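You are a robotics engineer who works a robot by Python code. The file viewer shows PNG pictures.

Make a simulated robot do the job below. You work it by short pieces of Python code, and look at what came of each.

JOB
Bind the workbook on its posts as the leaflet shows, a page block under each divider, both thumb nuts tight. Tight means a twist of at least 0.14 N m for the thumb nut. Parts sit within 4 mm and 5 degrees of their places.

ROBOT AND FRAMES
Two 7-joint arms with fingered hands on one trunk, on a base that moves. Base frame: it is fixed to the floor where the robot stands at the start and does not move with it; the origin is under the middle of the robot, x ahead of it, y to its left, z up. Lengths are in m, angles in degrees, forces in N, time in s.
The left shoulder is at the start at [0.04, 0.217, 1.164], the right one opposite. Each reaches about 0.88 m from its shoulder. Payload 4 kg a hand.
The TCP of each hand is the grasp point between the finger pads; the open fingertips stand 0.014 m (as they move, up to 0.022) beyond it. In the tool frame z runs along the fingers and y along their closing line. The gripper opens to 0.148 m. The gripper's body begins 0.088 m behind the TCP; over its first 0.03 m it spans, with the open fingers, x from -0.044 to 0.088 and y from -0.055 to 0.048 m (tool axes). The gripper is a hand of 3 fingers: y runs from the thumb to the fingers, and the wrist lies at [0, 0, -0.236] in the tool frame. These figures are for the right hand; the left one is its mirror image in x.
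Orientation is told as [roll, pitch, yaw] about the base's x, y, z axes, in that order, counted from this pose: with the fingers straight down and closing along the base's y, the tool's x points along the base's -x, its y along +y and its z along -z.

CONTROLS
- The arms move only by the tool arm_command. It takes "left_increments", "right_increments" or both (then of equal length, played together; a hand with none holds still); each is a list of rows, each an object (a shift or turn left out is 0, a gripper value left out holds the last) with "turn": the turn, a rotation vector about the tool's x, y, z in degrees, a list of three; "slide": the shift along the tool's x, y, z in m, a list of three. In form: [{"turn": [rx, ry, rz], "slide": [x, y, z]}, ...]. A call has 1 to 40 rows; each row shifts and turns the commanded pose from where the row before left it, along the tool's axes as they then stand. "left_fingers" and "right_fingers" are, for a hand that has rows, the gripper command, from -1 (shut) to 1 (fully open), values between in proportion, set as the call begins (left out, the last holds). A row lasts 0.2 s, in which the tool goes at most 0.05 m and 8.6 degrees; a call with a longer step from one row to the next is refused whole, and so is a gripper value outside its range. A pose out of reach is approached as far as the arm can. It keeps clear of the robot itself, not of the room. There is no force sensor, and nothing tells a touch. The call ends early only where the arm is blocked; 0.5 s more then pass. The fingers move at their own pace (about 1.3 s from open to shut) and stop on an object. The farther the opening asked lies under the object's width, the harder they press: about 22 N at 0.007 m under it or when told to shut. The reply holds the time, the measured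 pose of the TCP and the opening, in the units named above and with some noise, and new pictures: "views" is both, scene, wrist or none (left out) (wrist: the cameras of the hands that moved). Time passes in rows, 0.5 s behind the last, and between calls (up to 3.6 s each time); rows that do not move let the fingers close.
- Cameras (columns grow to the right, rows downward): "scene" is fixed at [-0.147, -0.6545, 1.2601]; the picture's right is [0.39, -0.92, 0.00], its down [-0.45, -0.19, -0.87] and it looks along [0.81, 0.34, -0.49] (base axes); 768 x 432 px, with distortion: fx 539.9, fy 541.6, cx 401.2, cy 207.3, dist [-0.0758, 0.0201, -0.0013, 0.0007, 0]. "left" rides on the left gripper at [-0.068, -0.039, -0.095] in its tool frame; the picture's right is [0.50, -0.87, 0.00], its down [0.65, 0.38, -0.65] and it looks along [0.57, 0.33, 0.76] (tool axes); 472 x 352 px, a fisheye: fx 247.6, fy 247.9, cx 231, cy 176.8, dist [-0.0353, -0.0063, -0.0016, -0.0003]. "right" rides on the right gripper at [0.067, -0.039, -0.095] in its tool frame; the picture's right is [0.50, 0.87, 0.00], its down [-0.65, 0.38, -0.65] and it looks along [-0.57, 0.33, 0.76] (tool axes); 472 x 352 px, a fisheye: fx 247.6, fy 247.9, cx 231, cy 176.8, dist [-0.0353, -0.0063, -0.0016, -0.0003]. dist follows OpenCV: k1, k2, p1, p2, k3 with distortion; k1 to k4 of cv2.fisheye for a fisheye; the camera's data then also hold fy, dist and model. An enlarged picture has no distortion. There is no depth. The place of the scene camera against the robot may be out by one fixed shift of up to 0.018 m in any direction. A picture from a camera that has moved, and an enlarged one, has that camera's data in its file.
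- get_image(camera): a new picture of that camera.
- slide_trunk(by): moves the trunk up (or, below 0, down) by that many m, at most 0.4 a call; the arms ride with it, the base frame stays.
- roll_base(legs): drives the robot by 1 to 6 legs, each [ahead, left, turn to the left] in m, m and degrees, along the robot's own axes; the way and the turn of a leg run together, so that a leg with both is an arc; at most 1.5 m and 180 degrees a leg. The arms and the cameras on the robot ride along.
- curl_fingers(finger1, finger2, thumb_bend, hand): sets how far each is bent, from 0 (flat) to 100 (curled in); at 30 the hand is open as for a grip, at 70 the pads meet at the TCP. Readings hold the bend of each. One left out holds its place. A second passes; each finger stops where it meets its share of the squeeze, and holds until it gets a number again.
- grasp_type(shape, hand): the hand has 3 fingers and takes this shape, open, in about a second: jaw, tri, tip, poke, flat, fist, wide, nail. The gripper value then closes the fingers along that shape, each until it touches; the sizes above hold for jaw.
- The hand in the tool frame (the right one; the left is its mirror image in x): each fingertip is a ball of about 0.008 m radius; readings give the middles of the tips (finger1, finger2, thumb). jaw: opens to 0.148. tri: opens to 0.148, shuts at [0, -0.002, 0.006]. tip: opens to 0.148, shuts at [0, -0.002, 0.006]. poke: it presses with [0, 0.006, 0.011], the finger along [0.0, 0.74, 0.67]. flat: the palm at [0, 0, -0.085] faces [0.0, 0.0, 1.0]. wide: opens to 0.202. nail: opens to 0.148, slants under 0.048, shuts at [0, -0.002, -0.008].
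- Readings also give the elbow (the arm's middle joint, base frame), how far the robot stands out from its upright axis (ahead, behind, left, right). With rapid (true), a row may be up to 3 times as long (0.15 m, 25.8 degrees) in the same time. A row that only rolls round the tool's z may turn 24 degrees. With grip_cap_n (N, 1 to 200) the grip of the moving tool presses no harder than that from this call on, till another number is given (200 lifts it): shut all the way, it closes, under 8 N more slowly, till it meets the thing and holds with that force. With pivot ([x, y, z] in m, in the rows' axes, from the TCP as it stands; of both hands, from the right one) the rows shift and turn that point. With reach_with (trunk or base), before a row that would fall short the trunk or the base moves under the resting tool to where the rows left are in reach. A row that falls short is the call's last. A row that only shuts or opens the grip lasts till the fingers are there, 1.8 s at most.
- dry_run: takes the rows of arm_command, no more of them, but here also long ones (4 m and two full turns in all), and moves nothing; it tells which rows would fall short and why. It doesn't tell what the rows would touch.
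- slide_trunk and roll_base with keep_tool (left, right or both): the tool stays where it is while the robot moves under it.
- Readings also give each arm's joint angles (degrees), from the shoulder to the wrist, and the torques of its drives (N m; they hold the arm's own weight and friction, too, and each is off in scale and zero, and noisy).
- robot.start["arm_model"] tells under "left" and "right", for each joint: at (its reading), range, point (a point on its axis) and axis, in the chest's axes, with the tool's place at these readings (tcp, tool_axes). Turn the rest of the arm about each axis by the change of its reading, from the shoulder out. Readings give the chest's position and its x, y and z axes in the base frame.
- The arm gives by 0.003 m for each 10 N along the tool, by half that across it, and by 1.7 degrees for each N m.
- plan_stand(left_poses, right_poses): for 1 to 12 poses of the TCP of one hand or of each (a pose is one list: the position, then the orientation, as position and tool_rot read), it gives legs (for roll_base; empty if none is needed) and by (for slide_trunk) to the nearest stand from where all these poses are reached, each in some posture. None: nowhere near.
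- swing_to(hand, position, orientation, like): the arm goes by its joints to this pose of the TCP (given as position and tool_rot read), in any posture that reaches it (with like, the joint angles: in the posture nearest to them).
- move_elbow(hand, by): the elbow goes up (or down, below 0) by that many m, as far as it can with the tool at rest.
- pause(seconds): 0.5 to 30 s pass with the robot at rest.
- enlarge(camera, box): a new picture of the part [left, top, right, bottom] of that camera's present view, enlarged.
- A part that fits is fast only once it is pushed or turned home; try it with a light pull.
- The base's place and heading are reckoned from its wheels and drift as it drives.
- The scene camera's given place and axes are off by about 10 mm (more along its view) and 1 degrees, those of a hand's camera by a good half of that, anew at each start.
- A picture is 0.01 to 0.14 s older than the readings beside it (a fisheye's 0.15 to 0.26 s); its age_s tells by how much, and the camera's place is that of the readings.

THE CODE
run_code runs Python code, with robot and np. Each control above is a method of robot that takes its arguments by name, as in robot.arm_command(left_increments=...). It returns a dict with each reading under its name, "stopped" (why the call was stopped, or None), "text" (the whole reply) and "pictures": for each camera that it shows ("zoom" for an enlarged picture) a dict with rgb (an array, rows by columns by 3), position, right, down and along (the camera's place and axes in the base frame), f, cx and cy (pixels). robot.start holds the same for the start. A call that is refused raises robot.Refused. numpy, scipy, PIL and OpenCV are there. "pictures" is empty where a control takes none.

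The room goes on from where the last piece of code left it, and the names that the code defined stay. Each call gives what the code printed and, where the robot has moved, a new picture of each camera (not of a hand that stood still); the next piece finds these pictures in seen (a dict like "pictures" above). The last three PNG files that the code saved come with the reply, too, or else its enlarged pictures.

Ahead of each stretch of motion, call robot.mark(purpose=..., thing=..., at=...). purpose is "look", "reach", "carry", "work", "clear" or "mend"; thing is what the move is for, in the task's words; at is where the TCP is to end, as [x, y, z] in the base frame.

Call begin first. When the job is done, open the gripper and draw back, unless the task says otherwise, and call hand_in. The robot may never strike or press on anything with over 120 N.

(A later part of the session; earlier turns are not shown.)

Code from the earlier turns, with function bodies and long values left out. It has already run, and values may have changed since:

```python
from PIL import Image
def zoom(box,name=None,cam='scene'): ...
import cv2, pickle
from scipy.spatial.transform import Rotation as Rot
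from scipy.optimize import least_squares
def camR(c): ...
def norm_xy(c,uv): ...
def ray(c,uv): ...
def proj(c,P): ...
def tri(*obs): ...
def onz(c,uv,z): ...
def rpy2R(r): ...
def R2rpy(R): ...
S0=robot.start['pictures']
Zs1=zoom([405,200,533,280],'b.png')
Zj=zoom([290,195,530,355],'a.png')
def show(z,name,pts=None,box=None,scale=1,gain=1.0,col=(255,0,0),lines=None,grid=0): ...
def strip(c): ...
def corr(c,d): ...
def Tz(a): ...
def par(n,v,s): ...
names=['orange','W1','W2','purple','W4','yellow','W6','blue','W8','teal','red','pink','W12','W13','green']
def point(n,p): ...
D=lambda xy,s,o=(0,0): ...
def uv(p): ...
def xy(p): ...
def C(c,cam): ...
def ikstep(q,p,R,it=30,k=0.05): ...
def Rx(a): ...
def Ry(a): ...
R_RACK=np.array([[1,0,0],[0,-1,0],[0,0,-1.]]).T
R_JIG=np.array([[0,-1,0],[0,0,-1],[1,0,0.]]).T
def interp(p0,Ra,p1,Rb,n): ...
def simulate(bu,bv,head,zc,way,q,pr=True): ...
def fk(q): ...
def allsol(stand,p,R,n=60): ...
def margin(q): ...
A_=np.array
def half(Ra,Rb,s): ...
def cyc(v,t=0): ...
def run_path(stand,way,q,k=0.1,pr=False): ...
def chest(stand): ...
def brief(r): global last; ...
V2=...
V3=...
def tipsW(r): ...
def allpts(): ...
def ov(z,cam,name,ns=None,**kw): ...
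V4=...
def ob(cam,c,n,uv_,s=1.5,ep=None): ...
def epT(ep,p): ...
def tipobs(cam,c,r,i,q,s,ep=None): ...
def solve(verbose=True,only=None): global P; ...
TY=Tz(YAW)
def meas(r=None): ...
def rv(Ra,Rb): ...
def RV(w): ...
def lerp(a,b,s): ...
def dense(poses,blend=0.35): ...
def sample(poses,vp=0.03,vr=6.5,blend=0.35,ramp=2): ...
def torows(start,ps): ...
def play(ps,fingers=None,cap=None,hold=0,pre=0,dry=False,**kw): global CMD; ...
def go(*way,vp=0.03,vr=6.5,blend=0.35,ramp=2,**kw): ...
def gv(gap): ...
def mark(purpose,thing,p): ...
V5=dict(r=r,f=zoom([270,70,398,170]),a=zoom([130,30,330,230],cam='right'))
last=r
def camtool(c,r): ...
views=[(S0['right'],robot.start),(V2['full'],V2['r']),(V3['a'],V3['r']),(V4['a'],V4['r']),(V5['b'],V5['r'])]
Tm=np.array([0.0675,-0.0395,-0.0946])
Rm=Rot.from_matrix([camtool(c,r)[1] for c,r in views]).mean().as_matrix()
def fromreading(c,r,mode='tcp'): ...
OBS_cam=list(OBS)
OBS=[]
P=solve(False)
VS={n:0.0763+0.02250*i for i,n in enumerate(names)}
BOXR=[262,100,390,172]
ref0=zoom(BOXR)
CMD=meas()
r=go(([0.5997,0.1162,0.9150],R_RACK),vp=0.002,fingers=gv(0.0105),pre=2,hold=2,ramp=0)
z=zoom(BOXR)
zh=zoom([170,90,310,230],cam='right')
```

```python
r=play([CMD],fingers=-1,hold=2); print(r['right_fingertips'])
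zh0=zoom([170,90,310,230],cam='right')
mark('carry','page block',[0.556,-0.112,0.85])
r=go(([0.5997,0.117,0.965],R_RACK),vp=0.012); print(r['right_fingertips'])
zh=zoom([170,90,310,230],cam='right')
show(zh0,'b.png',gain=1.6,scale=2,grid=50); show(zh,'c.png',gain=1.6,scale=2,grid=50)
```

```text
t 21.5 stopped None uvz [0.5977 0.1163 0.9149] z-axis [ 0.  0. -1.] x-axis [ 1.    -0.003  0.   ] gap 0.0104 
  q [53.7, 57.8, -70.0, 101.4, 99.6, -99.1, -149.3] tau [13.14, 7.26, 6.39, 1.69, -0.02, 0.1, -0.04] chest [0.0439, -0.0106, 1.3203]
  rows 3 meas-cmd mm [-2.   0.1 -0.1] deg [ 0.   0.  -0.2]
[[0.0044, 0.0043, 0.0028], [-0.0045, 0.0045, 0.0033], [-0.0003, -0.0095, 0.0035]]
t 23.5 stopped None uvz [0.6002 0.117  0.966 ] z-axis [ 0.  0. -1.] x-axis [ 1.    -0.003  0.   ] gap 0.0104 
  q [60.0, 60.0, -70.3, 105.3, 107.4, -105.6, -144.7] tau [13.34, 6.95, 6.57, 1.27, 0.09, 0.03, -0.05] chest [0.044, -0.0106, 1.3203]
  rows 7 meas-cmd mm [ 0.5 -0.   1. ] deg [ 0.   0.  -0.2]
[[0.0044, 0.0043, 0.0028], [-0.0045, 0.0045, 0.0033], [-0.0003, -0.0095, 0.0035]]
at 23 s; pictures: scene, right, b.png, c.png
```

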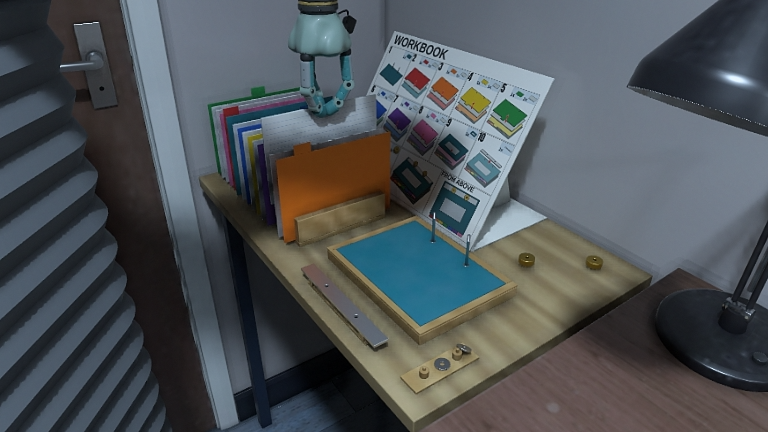

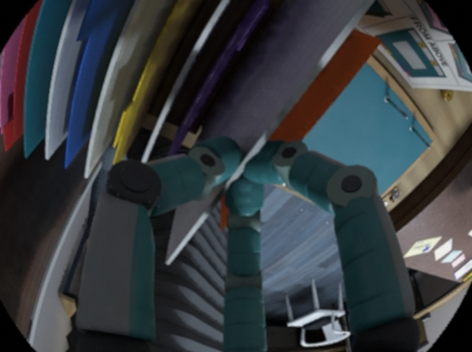

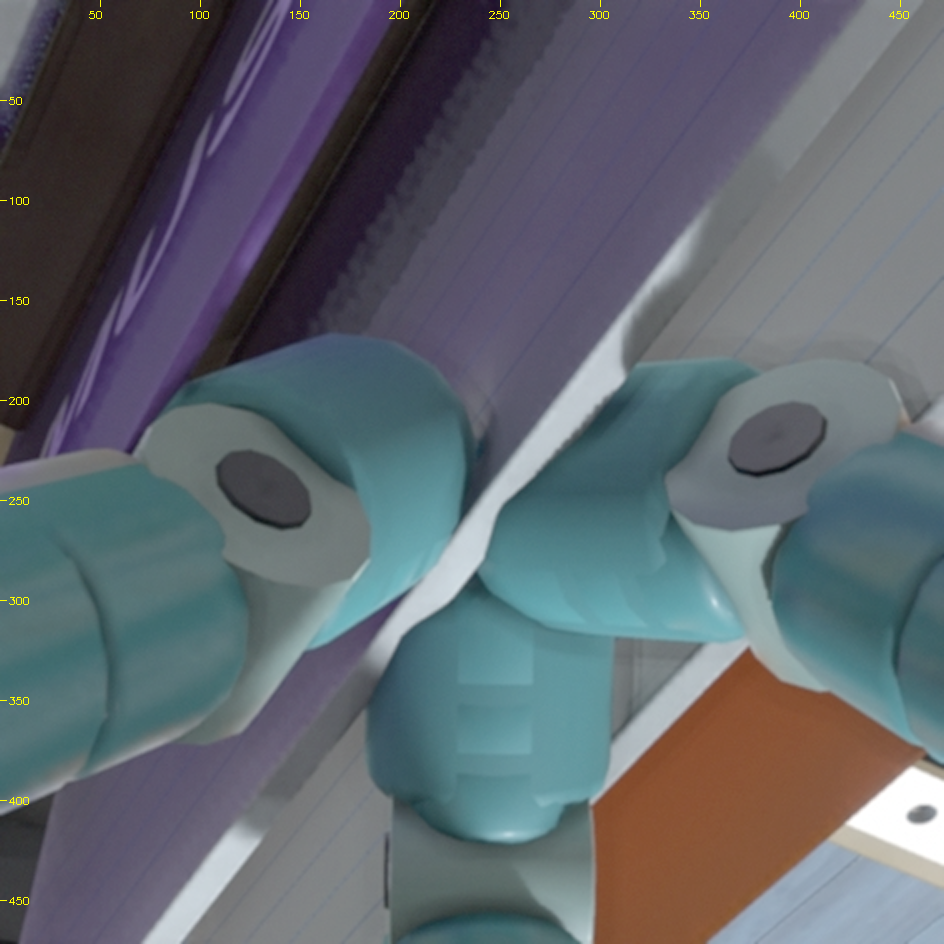

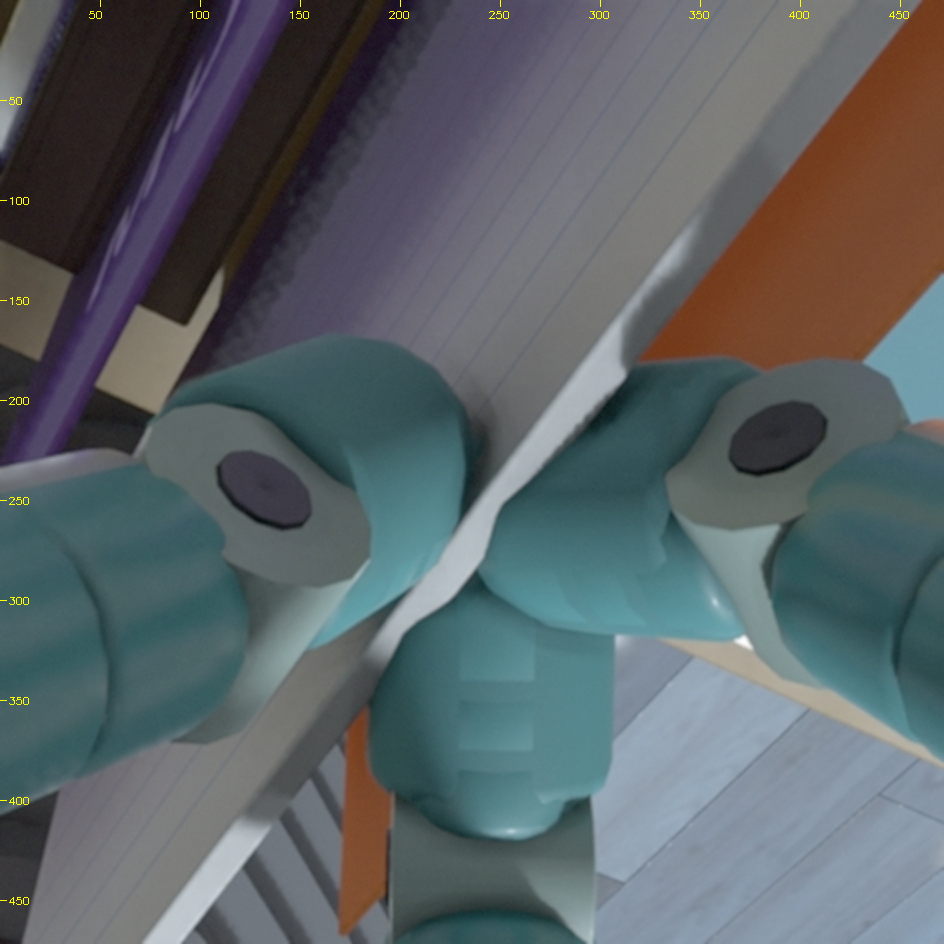

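```python
POST=np.array([[0.685,-0.0723],[0.685,-0.1523]]); ZT=0.8345; Z0=0.7813
def clear(X,vr=(0.074,0.40)):
    u,v,z=X.T
    dr=np.linalg.norm(np.maximum(0,np.c_[np.maximum(0.494-u,u-0.706),np.maximum(vr[0]-v,v-vr[1]),z-0.933]),axis=1)
    dl=np.linalg.norm(np.maximum(0,np.c_[(0.740+(z-0.763)*0.536-u)*0.881,-0.108-v,z-1.025]),axis=1)
    dp=np.min([np.linalg.norm(np.c_[u-a,v-b,np.maximum(0,z-ZT)],axis=1) for a,b in POST],axis=0)
    return np.array([dr.min(),dl.min(),dp.min(),(z-Z0).min(),(0.438-v).min()])
SH=np.array([[x,-0.003,z] for x in np.linspace(-.105,.105,22) for z in np.linspace(0,.148,12)])
HAND=np.array([[0.055*np.cos(a),0.055*np.sin(a),z] for a in np.linspace(0,6.28,12) for z in(-.04,-.09,-.13,-.2)]+[[0.088,y,z] for y in(-.055,-.02) for z in(-.088,-.118)]+[[0,0,.014],[0,-.062,-.043],[.054,.037,-.043],[-.054,.037,-.043],[.03,.028,-.01],[-.03,.028,-.01]])
def check(ps,sheet=SH,vr=(0.074,0.40),step=1):
    sh=xy([0,0,0]); o=uv(last['chest position']); Rc=TY.T@np.array(last['chest axes']).T; S=o+Rc@[0.0357,-0.2162,0]
    for i,(p,R) in enumerate(ps):
        if i%step and i<len(ps)-1: continue
        s='' if sheet is None else 'sheet '+str(np.round(clear(p+sheet@R.T,vr),3))
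        print(i,np.round(p,3),np.round(R[:,2],2),s,'hand',np.round(clear(p+HAND@R.T,vr),3),'wr-sh %.2f'%np.linalg.norm(p-0.236*R[:,2]-S))
def RJp(pitch): return R_JIG@Rx(-pitch)
wayc=[CMD,(A_([0.6,0.117,1.125]),R_RACK),(A_([0.61,-0.06,1.04]),half(R_RACK,RJp(5),0.3)),(A_([0.60,-0.112,0.93]),half(R_RACK,RJp(5),0.7)),(A_([0.552,-0.112,0.89]),RJp(5))]
ps=sample(wayc,blend=[(0.25,0.4),0.5,0.5]); check(ps); r=play(ps,dry=True)
```

```text
0 [0.6   0.117 0.975] [ 0.  0. -1.] sheet [0.    0.061 0.192 0.045 0.318] hand [0.028 0.191 0.227 0.179 0.259] wr-sh 0.44
1 [0.6   0.117 0.994] [ 0.  0. -1.] sheet [0.    0.07  0.193 0.064 0.318] hand [0.047 0.203 0.24  0.198 0.259] wr-sh 0.44
2 [0.6   0.117 1.023] [ 0.  0. -1.] sheet [0.    0.084 0.196 0.093 0.318] hand [0.076 0.22  0.261 0.227 0.259] wr-sh 0.44
3 [0.6   0.117 1.051] [ 0.  0. -1.] sheet [0.    0.097 0.204 0.122 0.318] hand [0.104 0.239 0.284 0.256 0.259] wr-sh 0.43
4 [0.6   0.117 1.08 ] [ 0.  0. -1.] sheet [0.    0.111 0.216 0.151 0.318] hand [0.133 0.26  0.307 0.285 0.259] wr-sh 0.43
5 [0.601 0.107 1.105] [ 0.02  0.02 -1.  ] sheet [0.022 0.12  0.221 0.173 0.323] hand [0.158 0.278 0.323 0.309 0.27 ] wr-sh 0.42
6 [0.602 0.078 1.104] [ 0.08  0.07 -0.99] sheet [0.016 0.114 0.203 0.168 0.337] hand [0.157 0.278 0.308 0.308 0.301] wr-sh 0.39
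7 [0.604 0.052 1.094] [ 0.13  0.12 -0.98] sheet [0.003 0.105 0.181 0.155 0.351] hand [0.148 0.271 0.287 0.298 0.331] wr-sh 0.37
8 [0.605 0.026 1.081] [ 0.19  0.16 -0.97] sheet [0.001 0.095 0.159 0.14  0.365] hand [0.142 0.262 0.265 0.286 0.359] wr-sh 0.34
9 [0.606 0.    1.068] [ 0.25  0.2  -0.95] sheet [0.013 0.085 0.138 0.126 0.377] hand [0.141 0.253 0.244 0.273 0.388] wr-sh 0.32
10 [ 0.607 -0.023  1.053] [ 0.32  0.23 -0.92] sheet [0.024 0.075 0.118 0.112 0.388] hand [0.143 0.244 0.224 0.259 0.415] wr-sh 0.31
11 [ 0.607 -0.043  1.038] [ 0.4   0.26 -0.88] sheet [0.031 0.066 0.101 0.1   0.395] hand [0.146 0.236 0.207 0.244 0.439] wr-sh 0.29
12 [ 0.607 -0.059  1.023] [ 0.47  0.29 -0.84] sheet [0.036 0.059 0.087 0.089 0.4  ] hand [0.151 0.228 0.192 0.229 0.457] wr-sh 0.29
13 [ 0.607 -0.072  1.008] [ 0.54  0.3  -0.79] sheet [0.039 0.052 0.076 0.08  0.403] hand [0.153 0.222 0.178 0.211 0.47 ] wr-sh 0.28
14 [ 0.606 -0.081  0.994] [ 0.6   0.31 -0.73] sheet [0.041 0.047 0.067 0.073 0.405] hand [0.149 0.215 0.165 0.194 0.48 ] wr-sh 0.29
15 [ 0.604 -0.089  0.979] [ 0.67  0.31 -0.68] sheet [0.041 0.044 0.059 0.067 0.405] hand [0.145 0.209 0.153 0.177 0.487] wr-sh 0.29
16 [ 0.602 -0.095  0.965] [ 0.73  0.31 -0.62] sheet [0.042 0.045 0.054 0.063 0.406] hand [0.142 0.204 0.143 0.161 0.494] wr-sh 0.30
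17 [ 0.6   -0.1    0.952] [ 0.78  0.29 -0.55] sheet [0.045 0.049 0.05  0.061 0.409] hand [0.141 0.2   0.135 0.146 0.499] wr-sh 0.31
18 [ 0.596 -0.105  0.94 ] [ 0.83  0.27 -0.48] sheet [0.048 0.053 0.046 0.061 0.412] hand [0.14  0.197 0.129 0.131 0.502] wr-sh 0.32
19 [ 0.591 -0.109  0.929] [ 0.88  0.24 -0.42] sheet [0.051 0.057 0.043 0.064 0.415] hand [0.14  0.196 0.125 0.115 0.503] wr-sh 0.34
20 [ 0.585 -0.111  0.92 ] [ 0.91  0.2  -0.35] sheet [0.056 0.062 0.042 0.068 0.42 ] hand [0.139 0.197 0.124 0.101 0.503] wr-sh 0.35
21 [ 0.577 -0.112  0.911] [ 0.95  0.16 -0.28] sheet [0.06  0.068 0.041 0.074 0.424] hand [0.138 0.2   0.125 0.088 0.502] wr-sh 0.37
22 [ 0.569 -0.112  0.904] [ 0.97  0.11 -0.21] sheet [0.066 0.076 0.042 0.082 0.43 ] hand [0.136 0.204 0.128 0.078 0.5  ] wr-sh 0.38
23 [ 0.561 -0.112  0.897] [ 0.99  0.06 -0.15] sheet [0.073 0.083 0.044 0.09  0.437] hand [0.135 0.208 0.132 0.068 0.499] wr-sh 0.40
24 [ 0.555 -0.112  0.892] [ 0.99  0.02 -0.11] sheet [0.078 0.088 0.046 0.096 0.442] hand [0.134 0.211 0.135 0.061 0.498] wr-sh 0.41
25 [ 0.552 -0.112  0.89 ] [ 1.    0.   -0.09] sheet [0.081 0.091 0.047 0.099 0.445] hand [0.132 0.213 0.137 0.058 0.496] wr-sh 0.42
26 rows: every row is in reach
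right fingertips at the last pose, as now bent (base frame): [[0.411, -0.389, 0.887], [0.417, -0.38, 0.887], [0.416, -0.386, 0.9]]
at 23 s; pictures: scene
```

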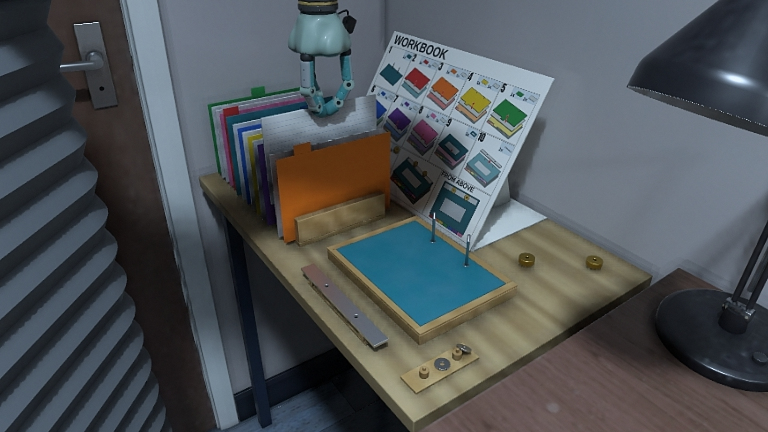

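```python
wayc=[CMD,(A_([0.6,0.117,1.135]),R_RACK),(A_([0.615,-0.07,1.07]),half(R_RACK,RJp(5),0.25)),(A_([0.61,-0.105,0.975]),half(R_RACK,RJp(5),0.5))]
ps=sample(wayc,blend=[(0.25,0.4),0.5]); check(ps,step=2); r=play(ps,dry=True)
if 'every row is in reach' in r['text']:
    r=play(ps); print(r['right_fingertips'])
    zh=zoom([170,90,310,230],cam='right'); z=zoom([300,70,530,260])
    show(z,'b.png',gain=1.3,scale=1.3,grid=50); show(zh,'c.png',gain=1.6,scale=2,grid=50)
```

```text
0 [0.6   0.117 0.975] [ 0.  0. -1.] sheet [0.    0.061 0.192 0.045 0.318] hand [0.028 0.191 0.227 0.179 0.259] wr-sh 0.44
2 [0.6   0.117 1.022] [ 0.  0. -1.] sheet [0.    0.084 0.196 0.093 0.318] hand [0.075 0.22  0.261 0.227 0.259] wr-sh 0.44
4 [0.6   0.117 1.08 ] [ 0.  0. -1.] sheet [0.    0.11  0.215 0.15  0.318] hand [0.133 0.259 0.307 0.284 0.259] wr-sh 0.43
6 [0.602 0.089 1.119] [ 0.04  0.04 -1.  ] sheet [0.034 0.124 0.218 0.186 0.335] hand [0.172 0.289 0.326 0.324 0.289] wr-sh 0.41
8 [0.607 0.033 1.106] [ 0.14  0.12 -0.98] sheet [0.016 0.108 0.178 0.167 0.369] hand [0.164 0.278 0.289 0.311 0.349] wr-sh 0.36
10 [ 0.611 -0.02   1.085] [ 0.24  0.19 -0.95] sheet [0.037 0.09  0.138 0.144 0.401] hand [0.166 0.261 0.253 0.29  0.407] wr-sh 0.33
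12 [ 0.613 -0.066  1.054] [ 0.37  0.25 -0.89] sheet [0.059 0.069 0.1   0.115 0.423] hand [0.174 0.239 0.217 0.26  0.46 ] wr-sh 0.30
14 [ 0.612 -0.09   1.015] [ 0.51  0.3  -0.81] sheet [0.061 0.051 0.069 0.085 0.425] hand [0.172 0.22  0.182 0.219 0.488] wr-sh 0.29
16 [ 0.61  -0.103  0.982] [ 0.62  0.31 -0.72] sheet [0.06  0.04  0.048 0.063 0.424] hand [0.16  0.205 0.154 0.181 0.501] wr-sh 0.30
17 [ 0.61  -0.105  0.975] [ 0.64  0.31 -0.7 ] sheet [0.06  0.04  0.044 0.059 0.424] hand [0.159 0.202 0.149 0.173 0.503] wr-sh 0.30
18 rows: every row is in reach
right fingertips at the last pose, as now bent (base frame): [[0.465, -0.414, 0.973], [0.463, -0.405, 0.969], [0.474, -0.404, 0.979]]
t 27.4 stopped None uvz [ 0.607  -0.1049  0.9751] z-axis [ 0.638  0.315 -0.702] x-axis [ 0.672 -0.672  0.309] gap 0.0103 
  q [75.9, 105.6, -128.3, 138.0, 7.0, -59.4, -86.2] tau [0.32, 4.13, 4.04, 1.83, -0.79, -0.27, -0.01] chest [0.0426, -0.0116, 1.3178]
  rows 18 meas-cmd mm [-3.   0.1  0.1] deg [ 0.15  0.28 -0.03]
[[0.0044, 0.0043, 0.0028], [-0.0045, 0.0045, 0.0033], [-0.0003, -0.0095, 0.0035]]
at 27 s; pictures: scene, right, b.png, c.png
```

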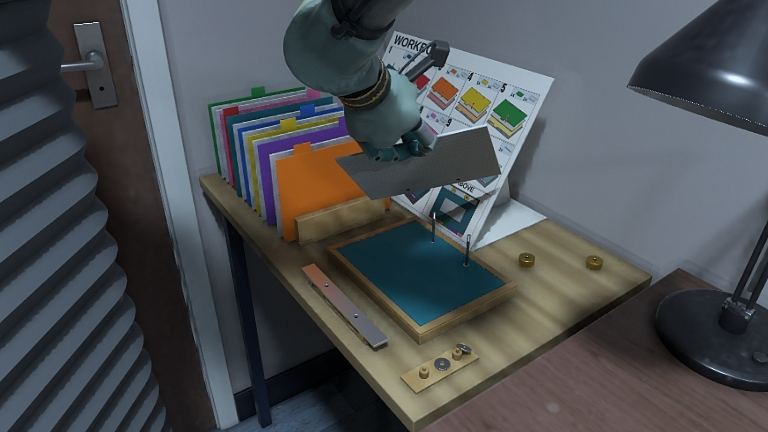

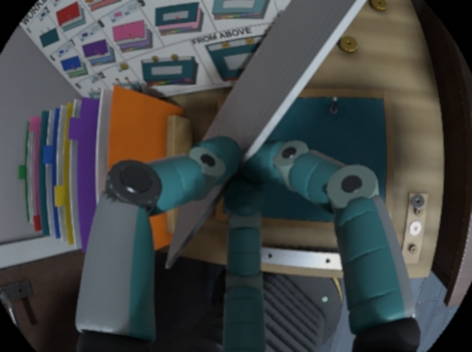

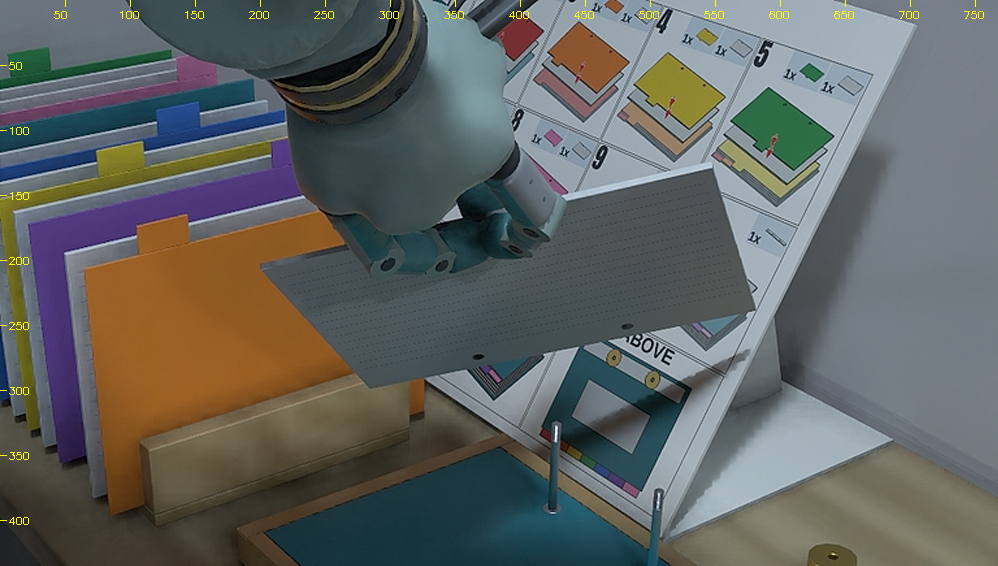

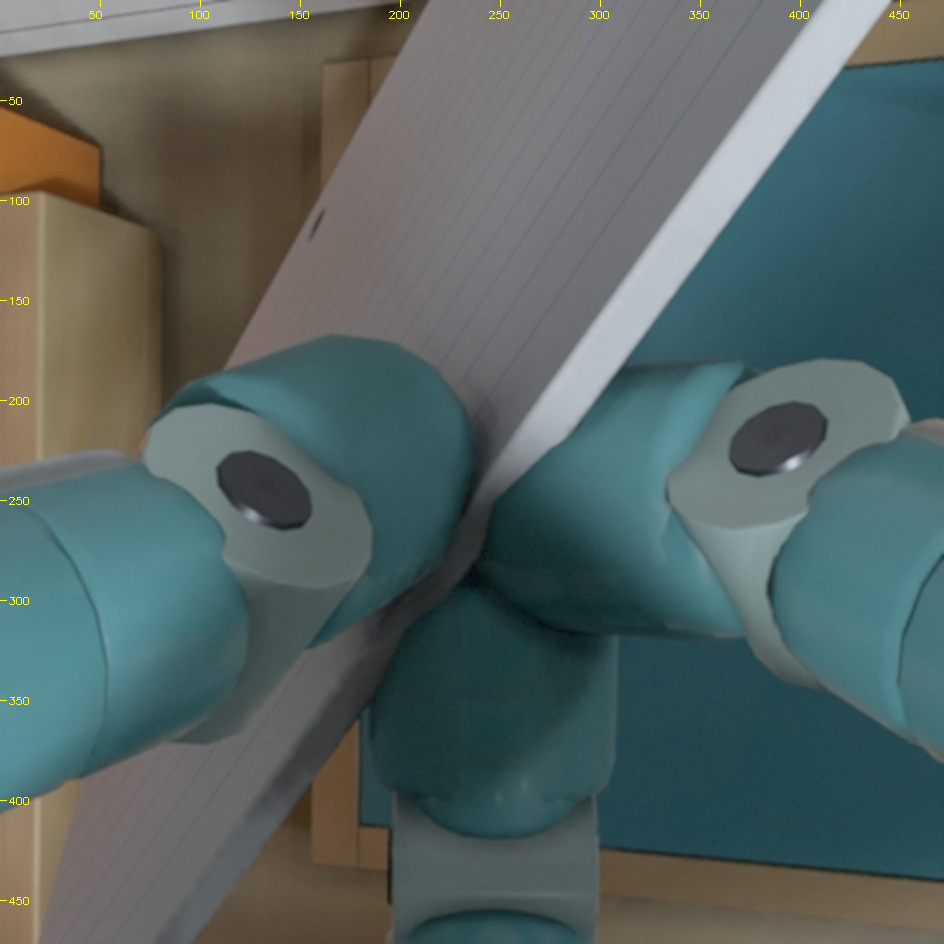

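```python
V6=dict(r=last,z=z,h=zoom([395,172,475,217]),p=zoom([415,205,495,250]),c=zoom([150,0,380,130],cam='right'),d=zoom([280,20,460,270],cam='right'))
show(V6['h'],'a.png',gain=1.5,scale=1.3,grid=50); show(V6['p'],'b.png',gain=1.3,scale=1.3,grid=50); show(V6['c'],'c.png',gain=1.4,scale=2,grid=50)
print(V6['h']['f'],V6['p']['f'],V6['c']['f'])
def sheetfit(obs,p0,R0_,model,prior=None):
    def res(x):
        R=R0_@RV(x[3:]); out=[]
        for c,n,q,s in obs: out.append((proj(c,xy(p0+R0_@x[:3]+R@model[n]))[0]-q)/s)
        out.append(x/(prior if prior is not None else np.array([.02,.02,.02,.3,.3,.3])))
        return np.concatenate(out)
    s=least_squares(res,np.zeros(6),x_scale=[.001]*3+[.01]*3); return s.x,s.fun[:-6]
MOD={'tn':A_([-.105,0,0]),'tf':A_([.105,0,0]),'bn':A_([-.105,0,.148]),'bf':A_([.105,0,.148]),'hn':A_([-.04,0,.136]),'hf':A_([.04,0,.136])}
c=C(z,'scene'); p,R=meas()
x,e=sheetfit([(c,n,D(q,1.3),1) for n,q in dict(tn=(260,266),tf=(714,169),bf=(755,310),bn=(370,388),hn=(478,356),hf=(627,326)).items()],p,R,MOD); print(x[:3],np.degrees(x[3:]),e)
```

```text
5176.6 5165.2 341.8
[-0.0006 -0.005   0.003 ] [-2.6264 -2.249  -0.6993] [ 0.577   0.8449 -0.3653 -0.7454  0.6863  0.8224 -0.6447 -0.774  -0.1358 -0.2731 -0.1533  0.1288]
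at 27 s; pictures: a.png, b.png, c.png
```

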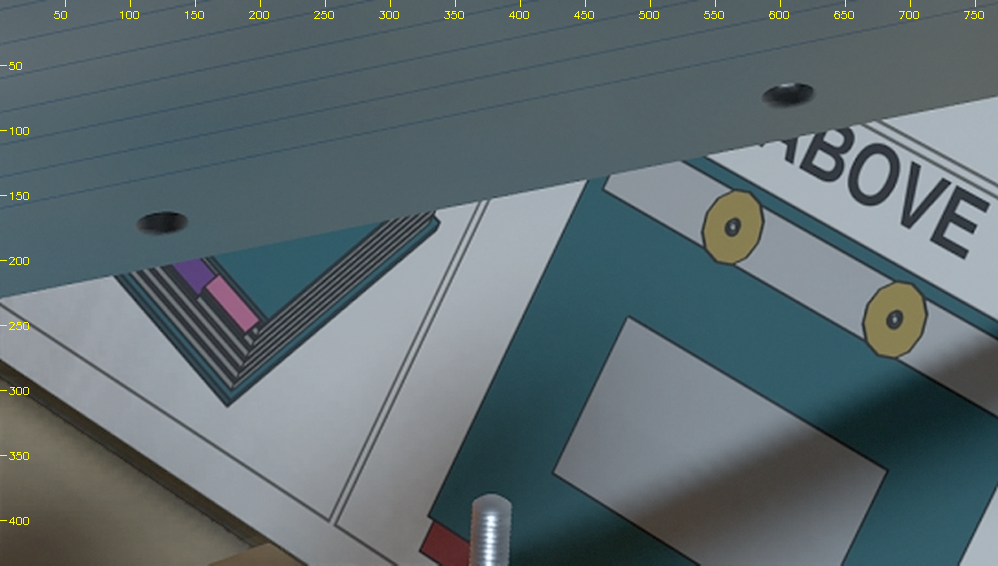

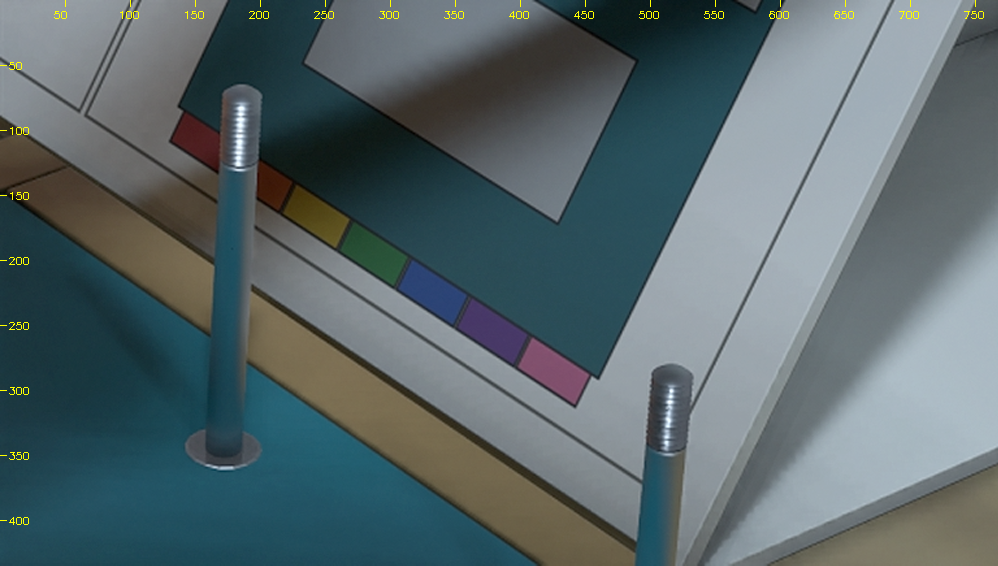

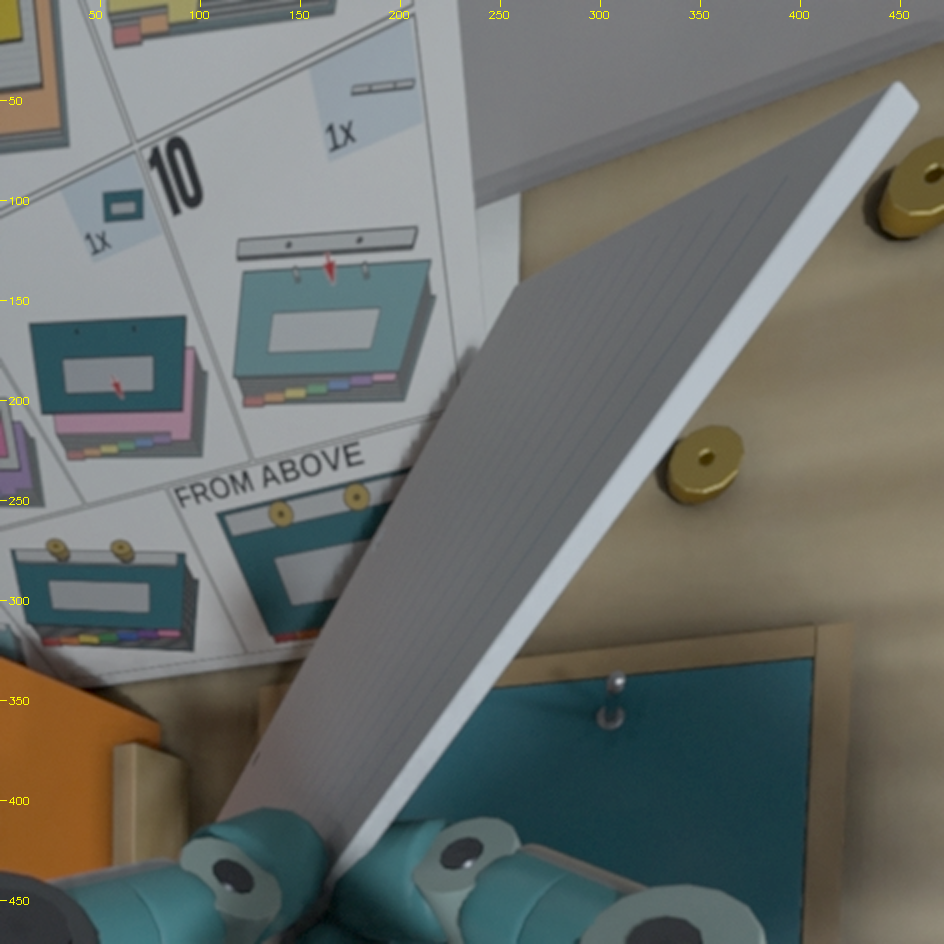

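```python
def RJy(pitch,yaw=0): return Tz(yaw)@R_JIG@Rx(-pitch)
Rh=RJy(0,-2.2)
wayc=[CMD,(A_([0.59,-0.110,0.915]),half(CMD[1],Rh,0.5)),(A_([0.547,-0.107,0.862]),Rh)]
ps=sample(wayc,blend=0.5,vr=6); check(ps,step=2); r=play(ps,dry=True)
if 'every row is in reach' in r['text']:
    r=play(ps); print(r['right_fingertips'],r['right_elbow'])
    zh=zoom([170,90,310,230],cam='right'); z=zoom([320,170,530,330])
    show(z,'b.png',gain=1.3,scale=1.3,grid=50); show(zh,'c.png',gain=1.6,scale=2,grid=50)
```

```text
0 [ 0.609 -0.105  0.971] [ 0.66  0.31 -0.68] sheet [0.058 0.041 0.044 0.058 0.422] hand [0.157 0.201 0.147 0.169 0.504] wr-sh 0.30
2 [ 0.603 -0.107  0.953] [ 0.76  0.3  -0.58] sheet [0.053 0.047 0.044 0.055 0.417] hand [0.149 0.198 0.135 0.147 0.506] wr-sh 0.31
4 [ 0.595 -0.108  0.932] [ 0.85  0.26 -0.45] sheet [0.051 0.052 0.041 0.056 0.415] hand [0.142 0.194 0.124 0.12  0.505] wr-sh 0.33
6 [ 0.584 -0.109  0.911] [ 0.93  0.2  -0.32] sheet [0.054 0.06  0.037 0.061 0.418] hand [0.137 0.194 0.118 0.09  0.501] wr-sh 0.36
8 [ 0.57  -0.109  0.891] [ 0.97  0.12 -0.19] sheet [0.062 0.069 0.033 0.069 0.426] hand [0.133 0.197 0.119 0.063 0.497] wr-sh 0.40
10 [ 0.555 -0.108  0.872] [ 1.    0.02 -0.06] sheet [0.074 0.081 0.03  0.079 0.438] hand [0.129 0.202 0.127 0.038 0.493] wr-sh 0.44
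12 [ 0.547 -0.107  0.862] [ 1.   -0.04  0.  ] sheet [0.076 0.084 0.031 0.084 0.44 ] hand [0.125 0.204 0.132 0.026 0.485] wr-sh 0.46
13 rows: every row is in reach
right fingertips at the last pose, as now bent (base frame): [[0.41, -0.382, 0.858], [0.415, -0.374, 0.858], [0.413, -0.378, 0.872]]
t 30.4 stopped None uvz [ 0.5452 -0.1054  0.8617] z-axis [ 0.999 -0.038 -0.005] x-axis [-0.038 -0.999  0.002] gap 0.0103 
  q [-3.0, 48.0, -74.7, 100.1, 12.0, -158.4, 21.6] tau [0.3, 9.27, 1.79, 2.6, -0.74, -0.93, -0.1] chest [0.0407, -0.0104, 1.3212]
  rows 13 meas-cmd mm [-1.8  1.6 -0.3] deg [-0.09  0.3  -0.  ]
[[0.0044, 0.0043, 0.0028], [-0.0045, 0.0045, 0.0033], [-0.0003, -0.0095, 0.0035]] [0.2082, -0.4477, 1.0557]
at 30 s; pictures: scene, right, b.png, c.png
```

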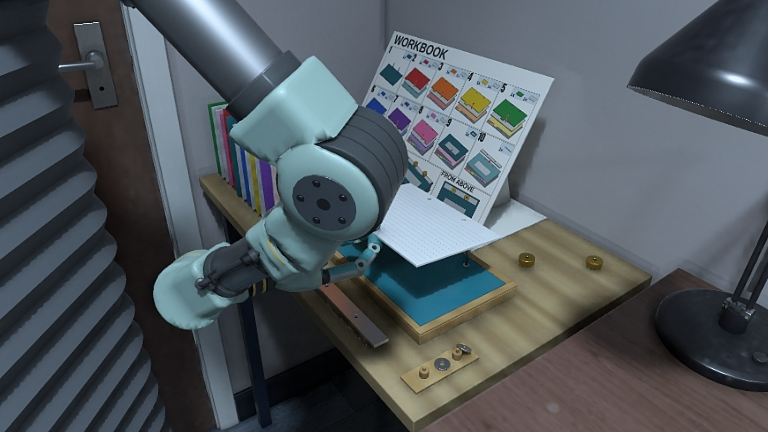

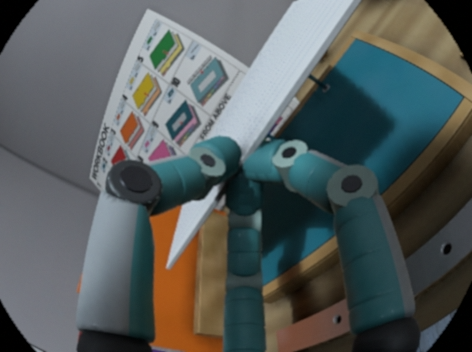

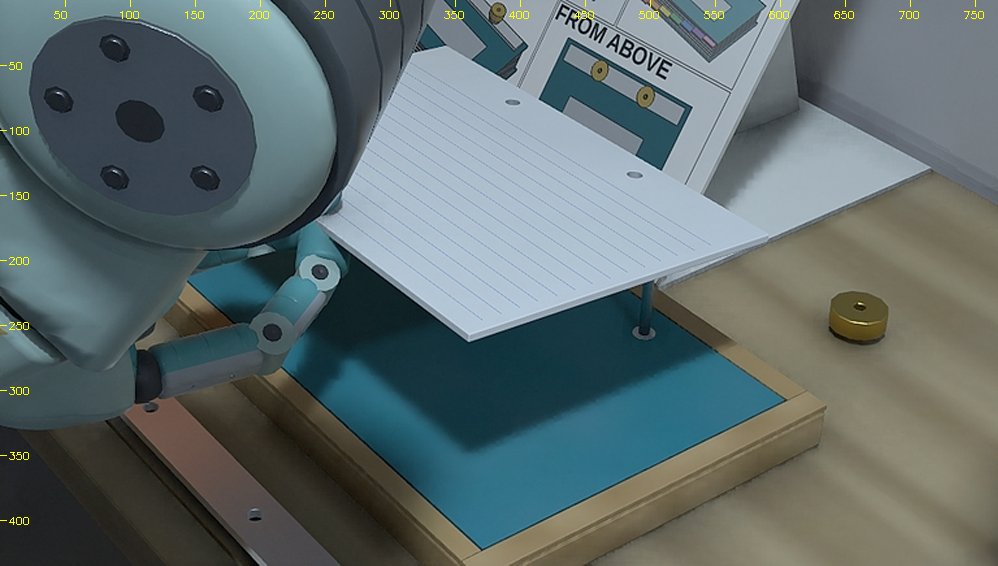

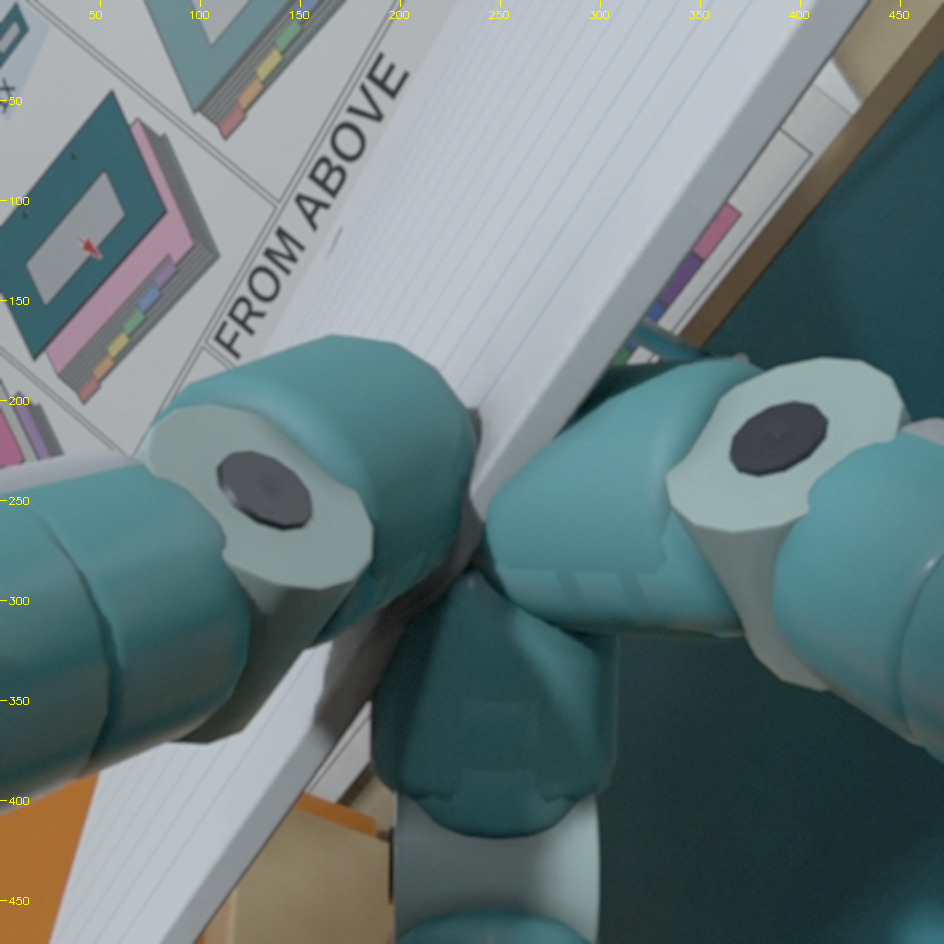

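```python
from scipy.ndimage import map_coordinates, gaussian_filter
def camT(z,cam='scene',pose=None):
    """camera in the table frame"""
    if cam=='right' and pose is not None:
        o=dict(z); o['position']=xy(pose[0]+pose[1]@Tm); o['right'],o['down'],o['along']=(TY@pose[1]@Rm).T; z=o
    c=C(z,cam); return dict(o=uv(c['position']),R=TY.T@camR(c),f=z['f'],cx=z['cx'],cy=z['cy'],im=gaussian_filter(z['rgb'].astype(float),(0.8,0.8,0)),rgb=z['rgb'])
def pj(c,X):
    q=(X-c['o'])@c['R']; return q[...,:2]/q[...,2:]*c['f']+[c['cx'],c['cy']]
def seg(a,b,n):
    a=A_(a,float);b=A_(b,float); t=np.linspace(0,1,n)[:,None]; return a+(b-a)*t,np.tile((b-a)/np.linalg.norm(b-a),(n,1))
def circ(c,r,n=24):
    a=np.linspace(0,2*np.pi,n,endpoint=False); return A_(c)+r*np.c_[np.cos(a),np.sin(a),0*a],np.c_[-np.sin(a),np.cos(a),0*a]
def search(c,X,T,k,thr=2.0):
    p=pj(c,X); t=pj(c,X+1e-4*T)-p; t/=np.linalg.norm(t,axis=1)[:,None]; n=np.c_[-t[:,1],t[:,0]]
    s=np.arange(-k-1,k+1.01,0.5); H,Wd=c['im'].shape[:2]
    prof=0
    for a in(-1,0,1):
        Q=p[:,None]+n[:,None]*s[None,:,None]+a*t[:,None]
        prof=prof+np.stack([map_coordinates(c['im'][...,ch],[Q[...,1],Q[...,0]],order=1,mode='nearest') for ch in range(3)],-1)/3
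    g=np.linalg.norm(prof[:,2:]-prof[:,:-2],axis=-1); ss=s[1:-1]
    i=np.argmax(g[:,1:-1]*np.exp(-0.5*(ss[1:-1]/(1.2*k))**2),1)+1; j=np.arange(len(p))
    a,b,d=g[j,i-1],g[j,i],g[j,i+1]; den=a-2*b+d
    off=ss[i]+0.5*np.where(den<0,0.5*(a-d)/np.where(den<0,den,-1),0).clip(-1,1)
    ok=(b>thr)&(b>=a)&(b>=d)&(p[:,0]>k+2)&(p[:,0]<Wd-k-3)&(p[:,1]>k+2)&(p[:,1]<H-k-3)
    return p+n*off[:,None],n,ok
def edgefit(items,x0,posefn,prior,ks=(12,6,3,2),ref=None):
    """items: (cam, fn(x)->(X,T) world points and tangents, sigma)"""
    x=A_(x0,float); ref=A_(x0 if ref is None else ref,float)
    for k in ks:
        M=[search(c,*fn(x),k) for c,fn,s in items]
        def res(x):
            return np.concatenate([(((pj(c,fn(x)[0])-q)*n).sum(1)/s)[ok] for (c,fn,s),(q,n,ok) in zip(items,M)]+[(x-ref)/prior])
        sol=least_squares(res,x,x_scale=np.minimum(prior,.01),loss='cauchy',f_scale=max(1.5,k/2)); x=sol.x
    sd=np.sqrt(np.diag(np.linalg.inv(sol.jac.T@sol.jac)))
    st=[]
    for (c,fn,s),(q,n,ok) in zip(items,M):
        e=((pj(c,fn(x)[0])-q)*n).sum(1)[ok]; st.append((int(ok.sum()),round(float(np.median(e)),2) if len(e) else None,round(float(np.median(np.abs(e))),2) if len(e) else None))
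    return x,sd,st
# sheet frame: origin between the holes on the top face, axes u,v,z when it lies in place
def shpose(x): return x[:3],Rot.from_euler('xyz',x[3:6]).as_matrix()
def onsheet(f):
    def fn(x):
        p,R=shpose(x); X,T=f(x); return p+X@R.T,T@R.T
    return fn
def sheet_items(cams,Wd=.21,Dp=.148,th=None,e=None,tab=None):
    E=(lambda x:x[7]) if e is None else (lambda x:e); TH=(lambda x:x[6]) if th is None else (lambda x:th); w=Wd/2
    fs=dict(far=lambda x:seg([E(x),-w+.004,0],[E(x),w-.004,0],70),
      left=lambda x:seg([E(x)-.003,w,0],[E(x)-.03,w,0],14),
      right=lambda x:seg([E(x)-.004,-w,-TH(x)],[E(x)-Dp+.004,-w,-TH(x)],60),
      near=lambda x:seg([E(x)-Dp,-w+.004+(0 if tab is None else tab),-TH(x)],[E(x)-Dp,-.03,-TH(x)],36),
      hA=lambda x:circ([0,.04,0],.00325),hB=lambda x:circ([0,-.04,0],.00325))
    return [(c,onsheet(f),0.5) for c in cams for f in fs.values()]
def draw(c,items,x,name,scale=1.3,gain=1.2):
    pts=np.vstack([pj(c,fn(x)[0]) for cc,fn,s in items if cc is c])
    im=show(c['rgb'],None,scale=scale,gain=gain,grid=50)
    for p in pts:
        if np.abs(p).max()<1e4: cv2.circle(im,(int(((p[0]+.5)*scale-.5)*8),int(((p[1]+.5)*scale-.5)*8)),6,(255,0,0),-1,cv2.LINE_AA,3)
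    if name: Image.fromarray(im).save(name)
    return im
cz=camT(z)
# start from picked points
def ptfit(c,pts,x0):
    f=lambda x:np.concatenate([pj(c,shpose(x)[0]+shpose(x)[1]@A_(m))-q for m,q in pts])
    s=least_squares(f,x0,x_scale=[.001]*3+[.01]*3); return s.x,s.fun
x6,e=ptfit(cz,[([0,.04,0],D((513,102),1.3)),([0,-.04,0],D((635,175),1.3)),([.012,.105,0],D((443,46),1.3)),([.012,-.105,0],D((768,236),1.3)),([-.136,-.105,0],D((470,334),1.3))],[.685,-.11,.86,0,0,0]); print(x6[:3],np.degrees(x6[3:]),e)
PRI=A_([.01,.01,.01,.1,.1,.1,.001,.002])
for i in range(3):
    cams=[camT(zoom([400,178,512,241])),camT(zoom([378,212,506,284]))]
    it=sheet_items(cams); x,sd,st=edgefit(it,np.r_[x6,.0027,.012],None,PRI,ks=(6,4,3,2)); print(x[:3],np.degrees(x[3:6]),x[6:],sd*1000); print(st)
draw(cams[0],it,x,'a.png'); draw(cams[1],it,x,'b.png');
```

```text
[ 0.6827 -0.1006  0.8538] [-1.0421  5.0322  0.2929] [-1.0447  0.3097 -0.8398  0.2571  1.0557 -0.339   0.6474 -0.194   0.1739 -0.0373]
[ 0.682  -0.1019  0.8549] [-1.3068  4.5399  0.0277] [0.0028 0.0123] [0.3086 0.3424 0.2461 0.2374 0.5065 0.2902 0.084  0.053 ]
[(70, -0.02, 0.04), (8, 0.01, 0.04), (4, -0.47, 0.47), (0, None, None), (21, 0.41, 0.41), (20, 0.41, 0.41), (27, 0.04, 0.05), (0, None, None), (49, 0.01, 0.06), (36, 0.01, 0.05), (0, None, None), (18, 0.26, 0.26)]
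[ 0.6821 -0.1019  0.8548] [-1.3071  4.5454  0.0249] [0.0028 0.0122] [0.3126 0.3511 0.251  0.2349 0.4654 0.2863 0.0836 0.0515]
[(70, -0.02, 0.05), (8, -0.0, 0.03), (4, -0.54, 0.54), (0, None, None), (20, 0.42, 0.42), (18, 0.38, 0.38), (27, 0.04, 0.05), (0, None, None), (55, -0.0, 0.06), (36, 0.01, 0.05), (0, None, None), (19, 0.25, 0.25)]
[ 0.682  -0.1019  0.8549] [-1.3092  4.5492  0.0224] [0.0028 0.0123] [0.316  0.3523 0.2531 0.2378 0.48   0.2941 0.0841 0.0561]
[(70, -0.02, 0.05), (8, -0.0, 0.02), (4, -0.58, 0.58), (0, None, None), (18, 0.45, 0.45), (20, 0.41, 0.41), (27, 0.03, 0.05), (0, None, None), (58, -0.01, 0.05), (36, 0.01, 0.05), (0, None, None), (15, 0.27, 0.27)]
at 30 s; pictures: a.png, b.png
```

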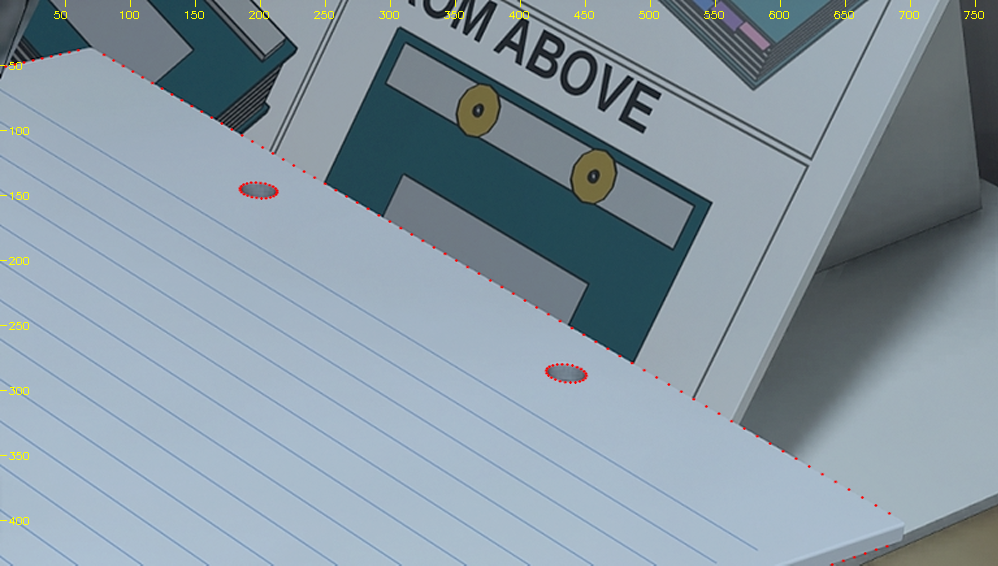

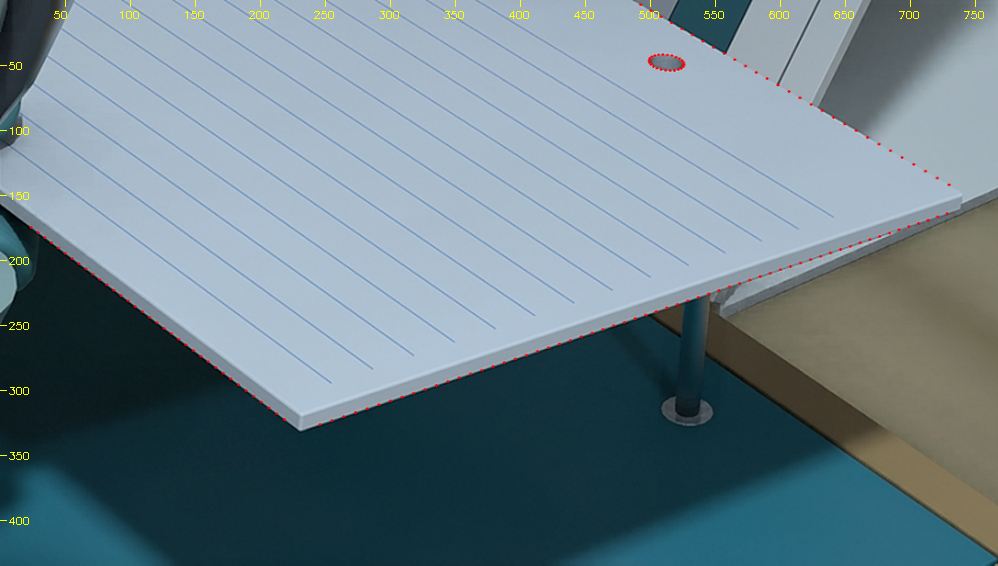

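```python
def postsil(c,sgn,side,z0=.006,z1=.038):
    def f(x):
        p,R=shpose(x); b=A_([0,.04*sgn,0]); d=R.T@(p+R@b-c['o']); n=A_([-d[1],d[0],0]); n/=np.linalg.norm(n)
        return seg(b+side*n*x[10]+[0,0,z0],b+side*n*x[10]+[0,0,z1],24)
    return f
def jig_items(cams):
    it=[]
    for c in cams:
        fs=[lambda x:seg([x[6],-x[8]+.004,0],[x[6],x[8]-.004,0],80),lambda x:seg([-x[7],-x[8]+.004,0],[-x[7],x[8]-.004,0],80),
            lambda x:seg([x[6]-.004,x[8],0],[-x[7]+.004,x[8],0],60),lambda x:seg([x[6]-.004,-x[8],0],[-x[7]+.004,-x[8],0],60),
            lambda x:circ([0,.04,0.0003],x[9]),lambda x:circ([0,-.04,0.0003],x[9])]+[postsil(c,s,d) for s in(1,-1) for d in(1,-1)]
        it+=[(c,onsheet(f),0.5) for f in fs]
    return it
cj=[camT(Zj),camT(Zs1),camT(V6['p'])]
it=jig_items(cj)
xj,sd,st=edgefit(it,[.685,-.1123,Z0,0,0,0,.0172,.14,.108,.005,.0025],None,A_([.01,.01,.01,.03,.03,.03,.003,.003,.003,.001,.0005]),ks=(5,3,2,2))
print(xj[:3],np.degrees(xj[3:6]),xj[6:],sd*1000); print(st)
for c,n in zip(cj,'abc'): draw(c,it,xj,n+'.png')
```

```text
[ 0.6884 -0.1089  0.7786] [0.1028 0.0615 0.1782] [0.0167 0.1413 0.1089 0.0048 0.0024] [0.3957 0.4489 0.401  0.6857 0.5459 0.6631 0.0566 0.1455 0.0602 0.0301 0.0104]
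[(76, -0.02, 0.07), (80, 0.0, 0.06), (54, -0.01, 0.08), (60, 0.04, 0.04), (15, 0.36, 0.39), (21, 0.36, 0.47), (22, 0.38, 0.38), (19, 0.48, 0.53), (21, 0.2, 0.2), (23, 0.41, 0.41), (66, -0.08, 0.08), (0, None, None), (11, 0.22, 0.22), (0, None, None), (19, -0.13, 0.35), (21, -0.16, 0.41), (22, 0.07, 0.09), (19, 0.0, 0.36), (23, -0.02, 0.07), (22, 0.11, 0.17), (13, 0.7, 0.7), (0, None, None), (0, None, None), (0, None, None), (15, 0.05, 0.45), (0, None, None), (24, -0.01, 0.08), (19, -0.2, 0.29), (9, -0.26, 0.26), (7, -0.16, 0.16)]
at 30 s; pictures: a.png, b.png, c.png
```

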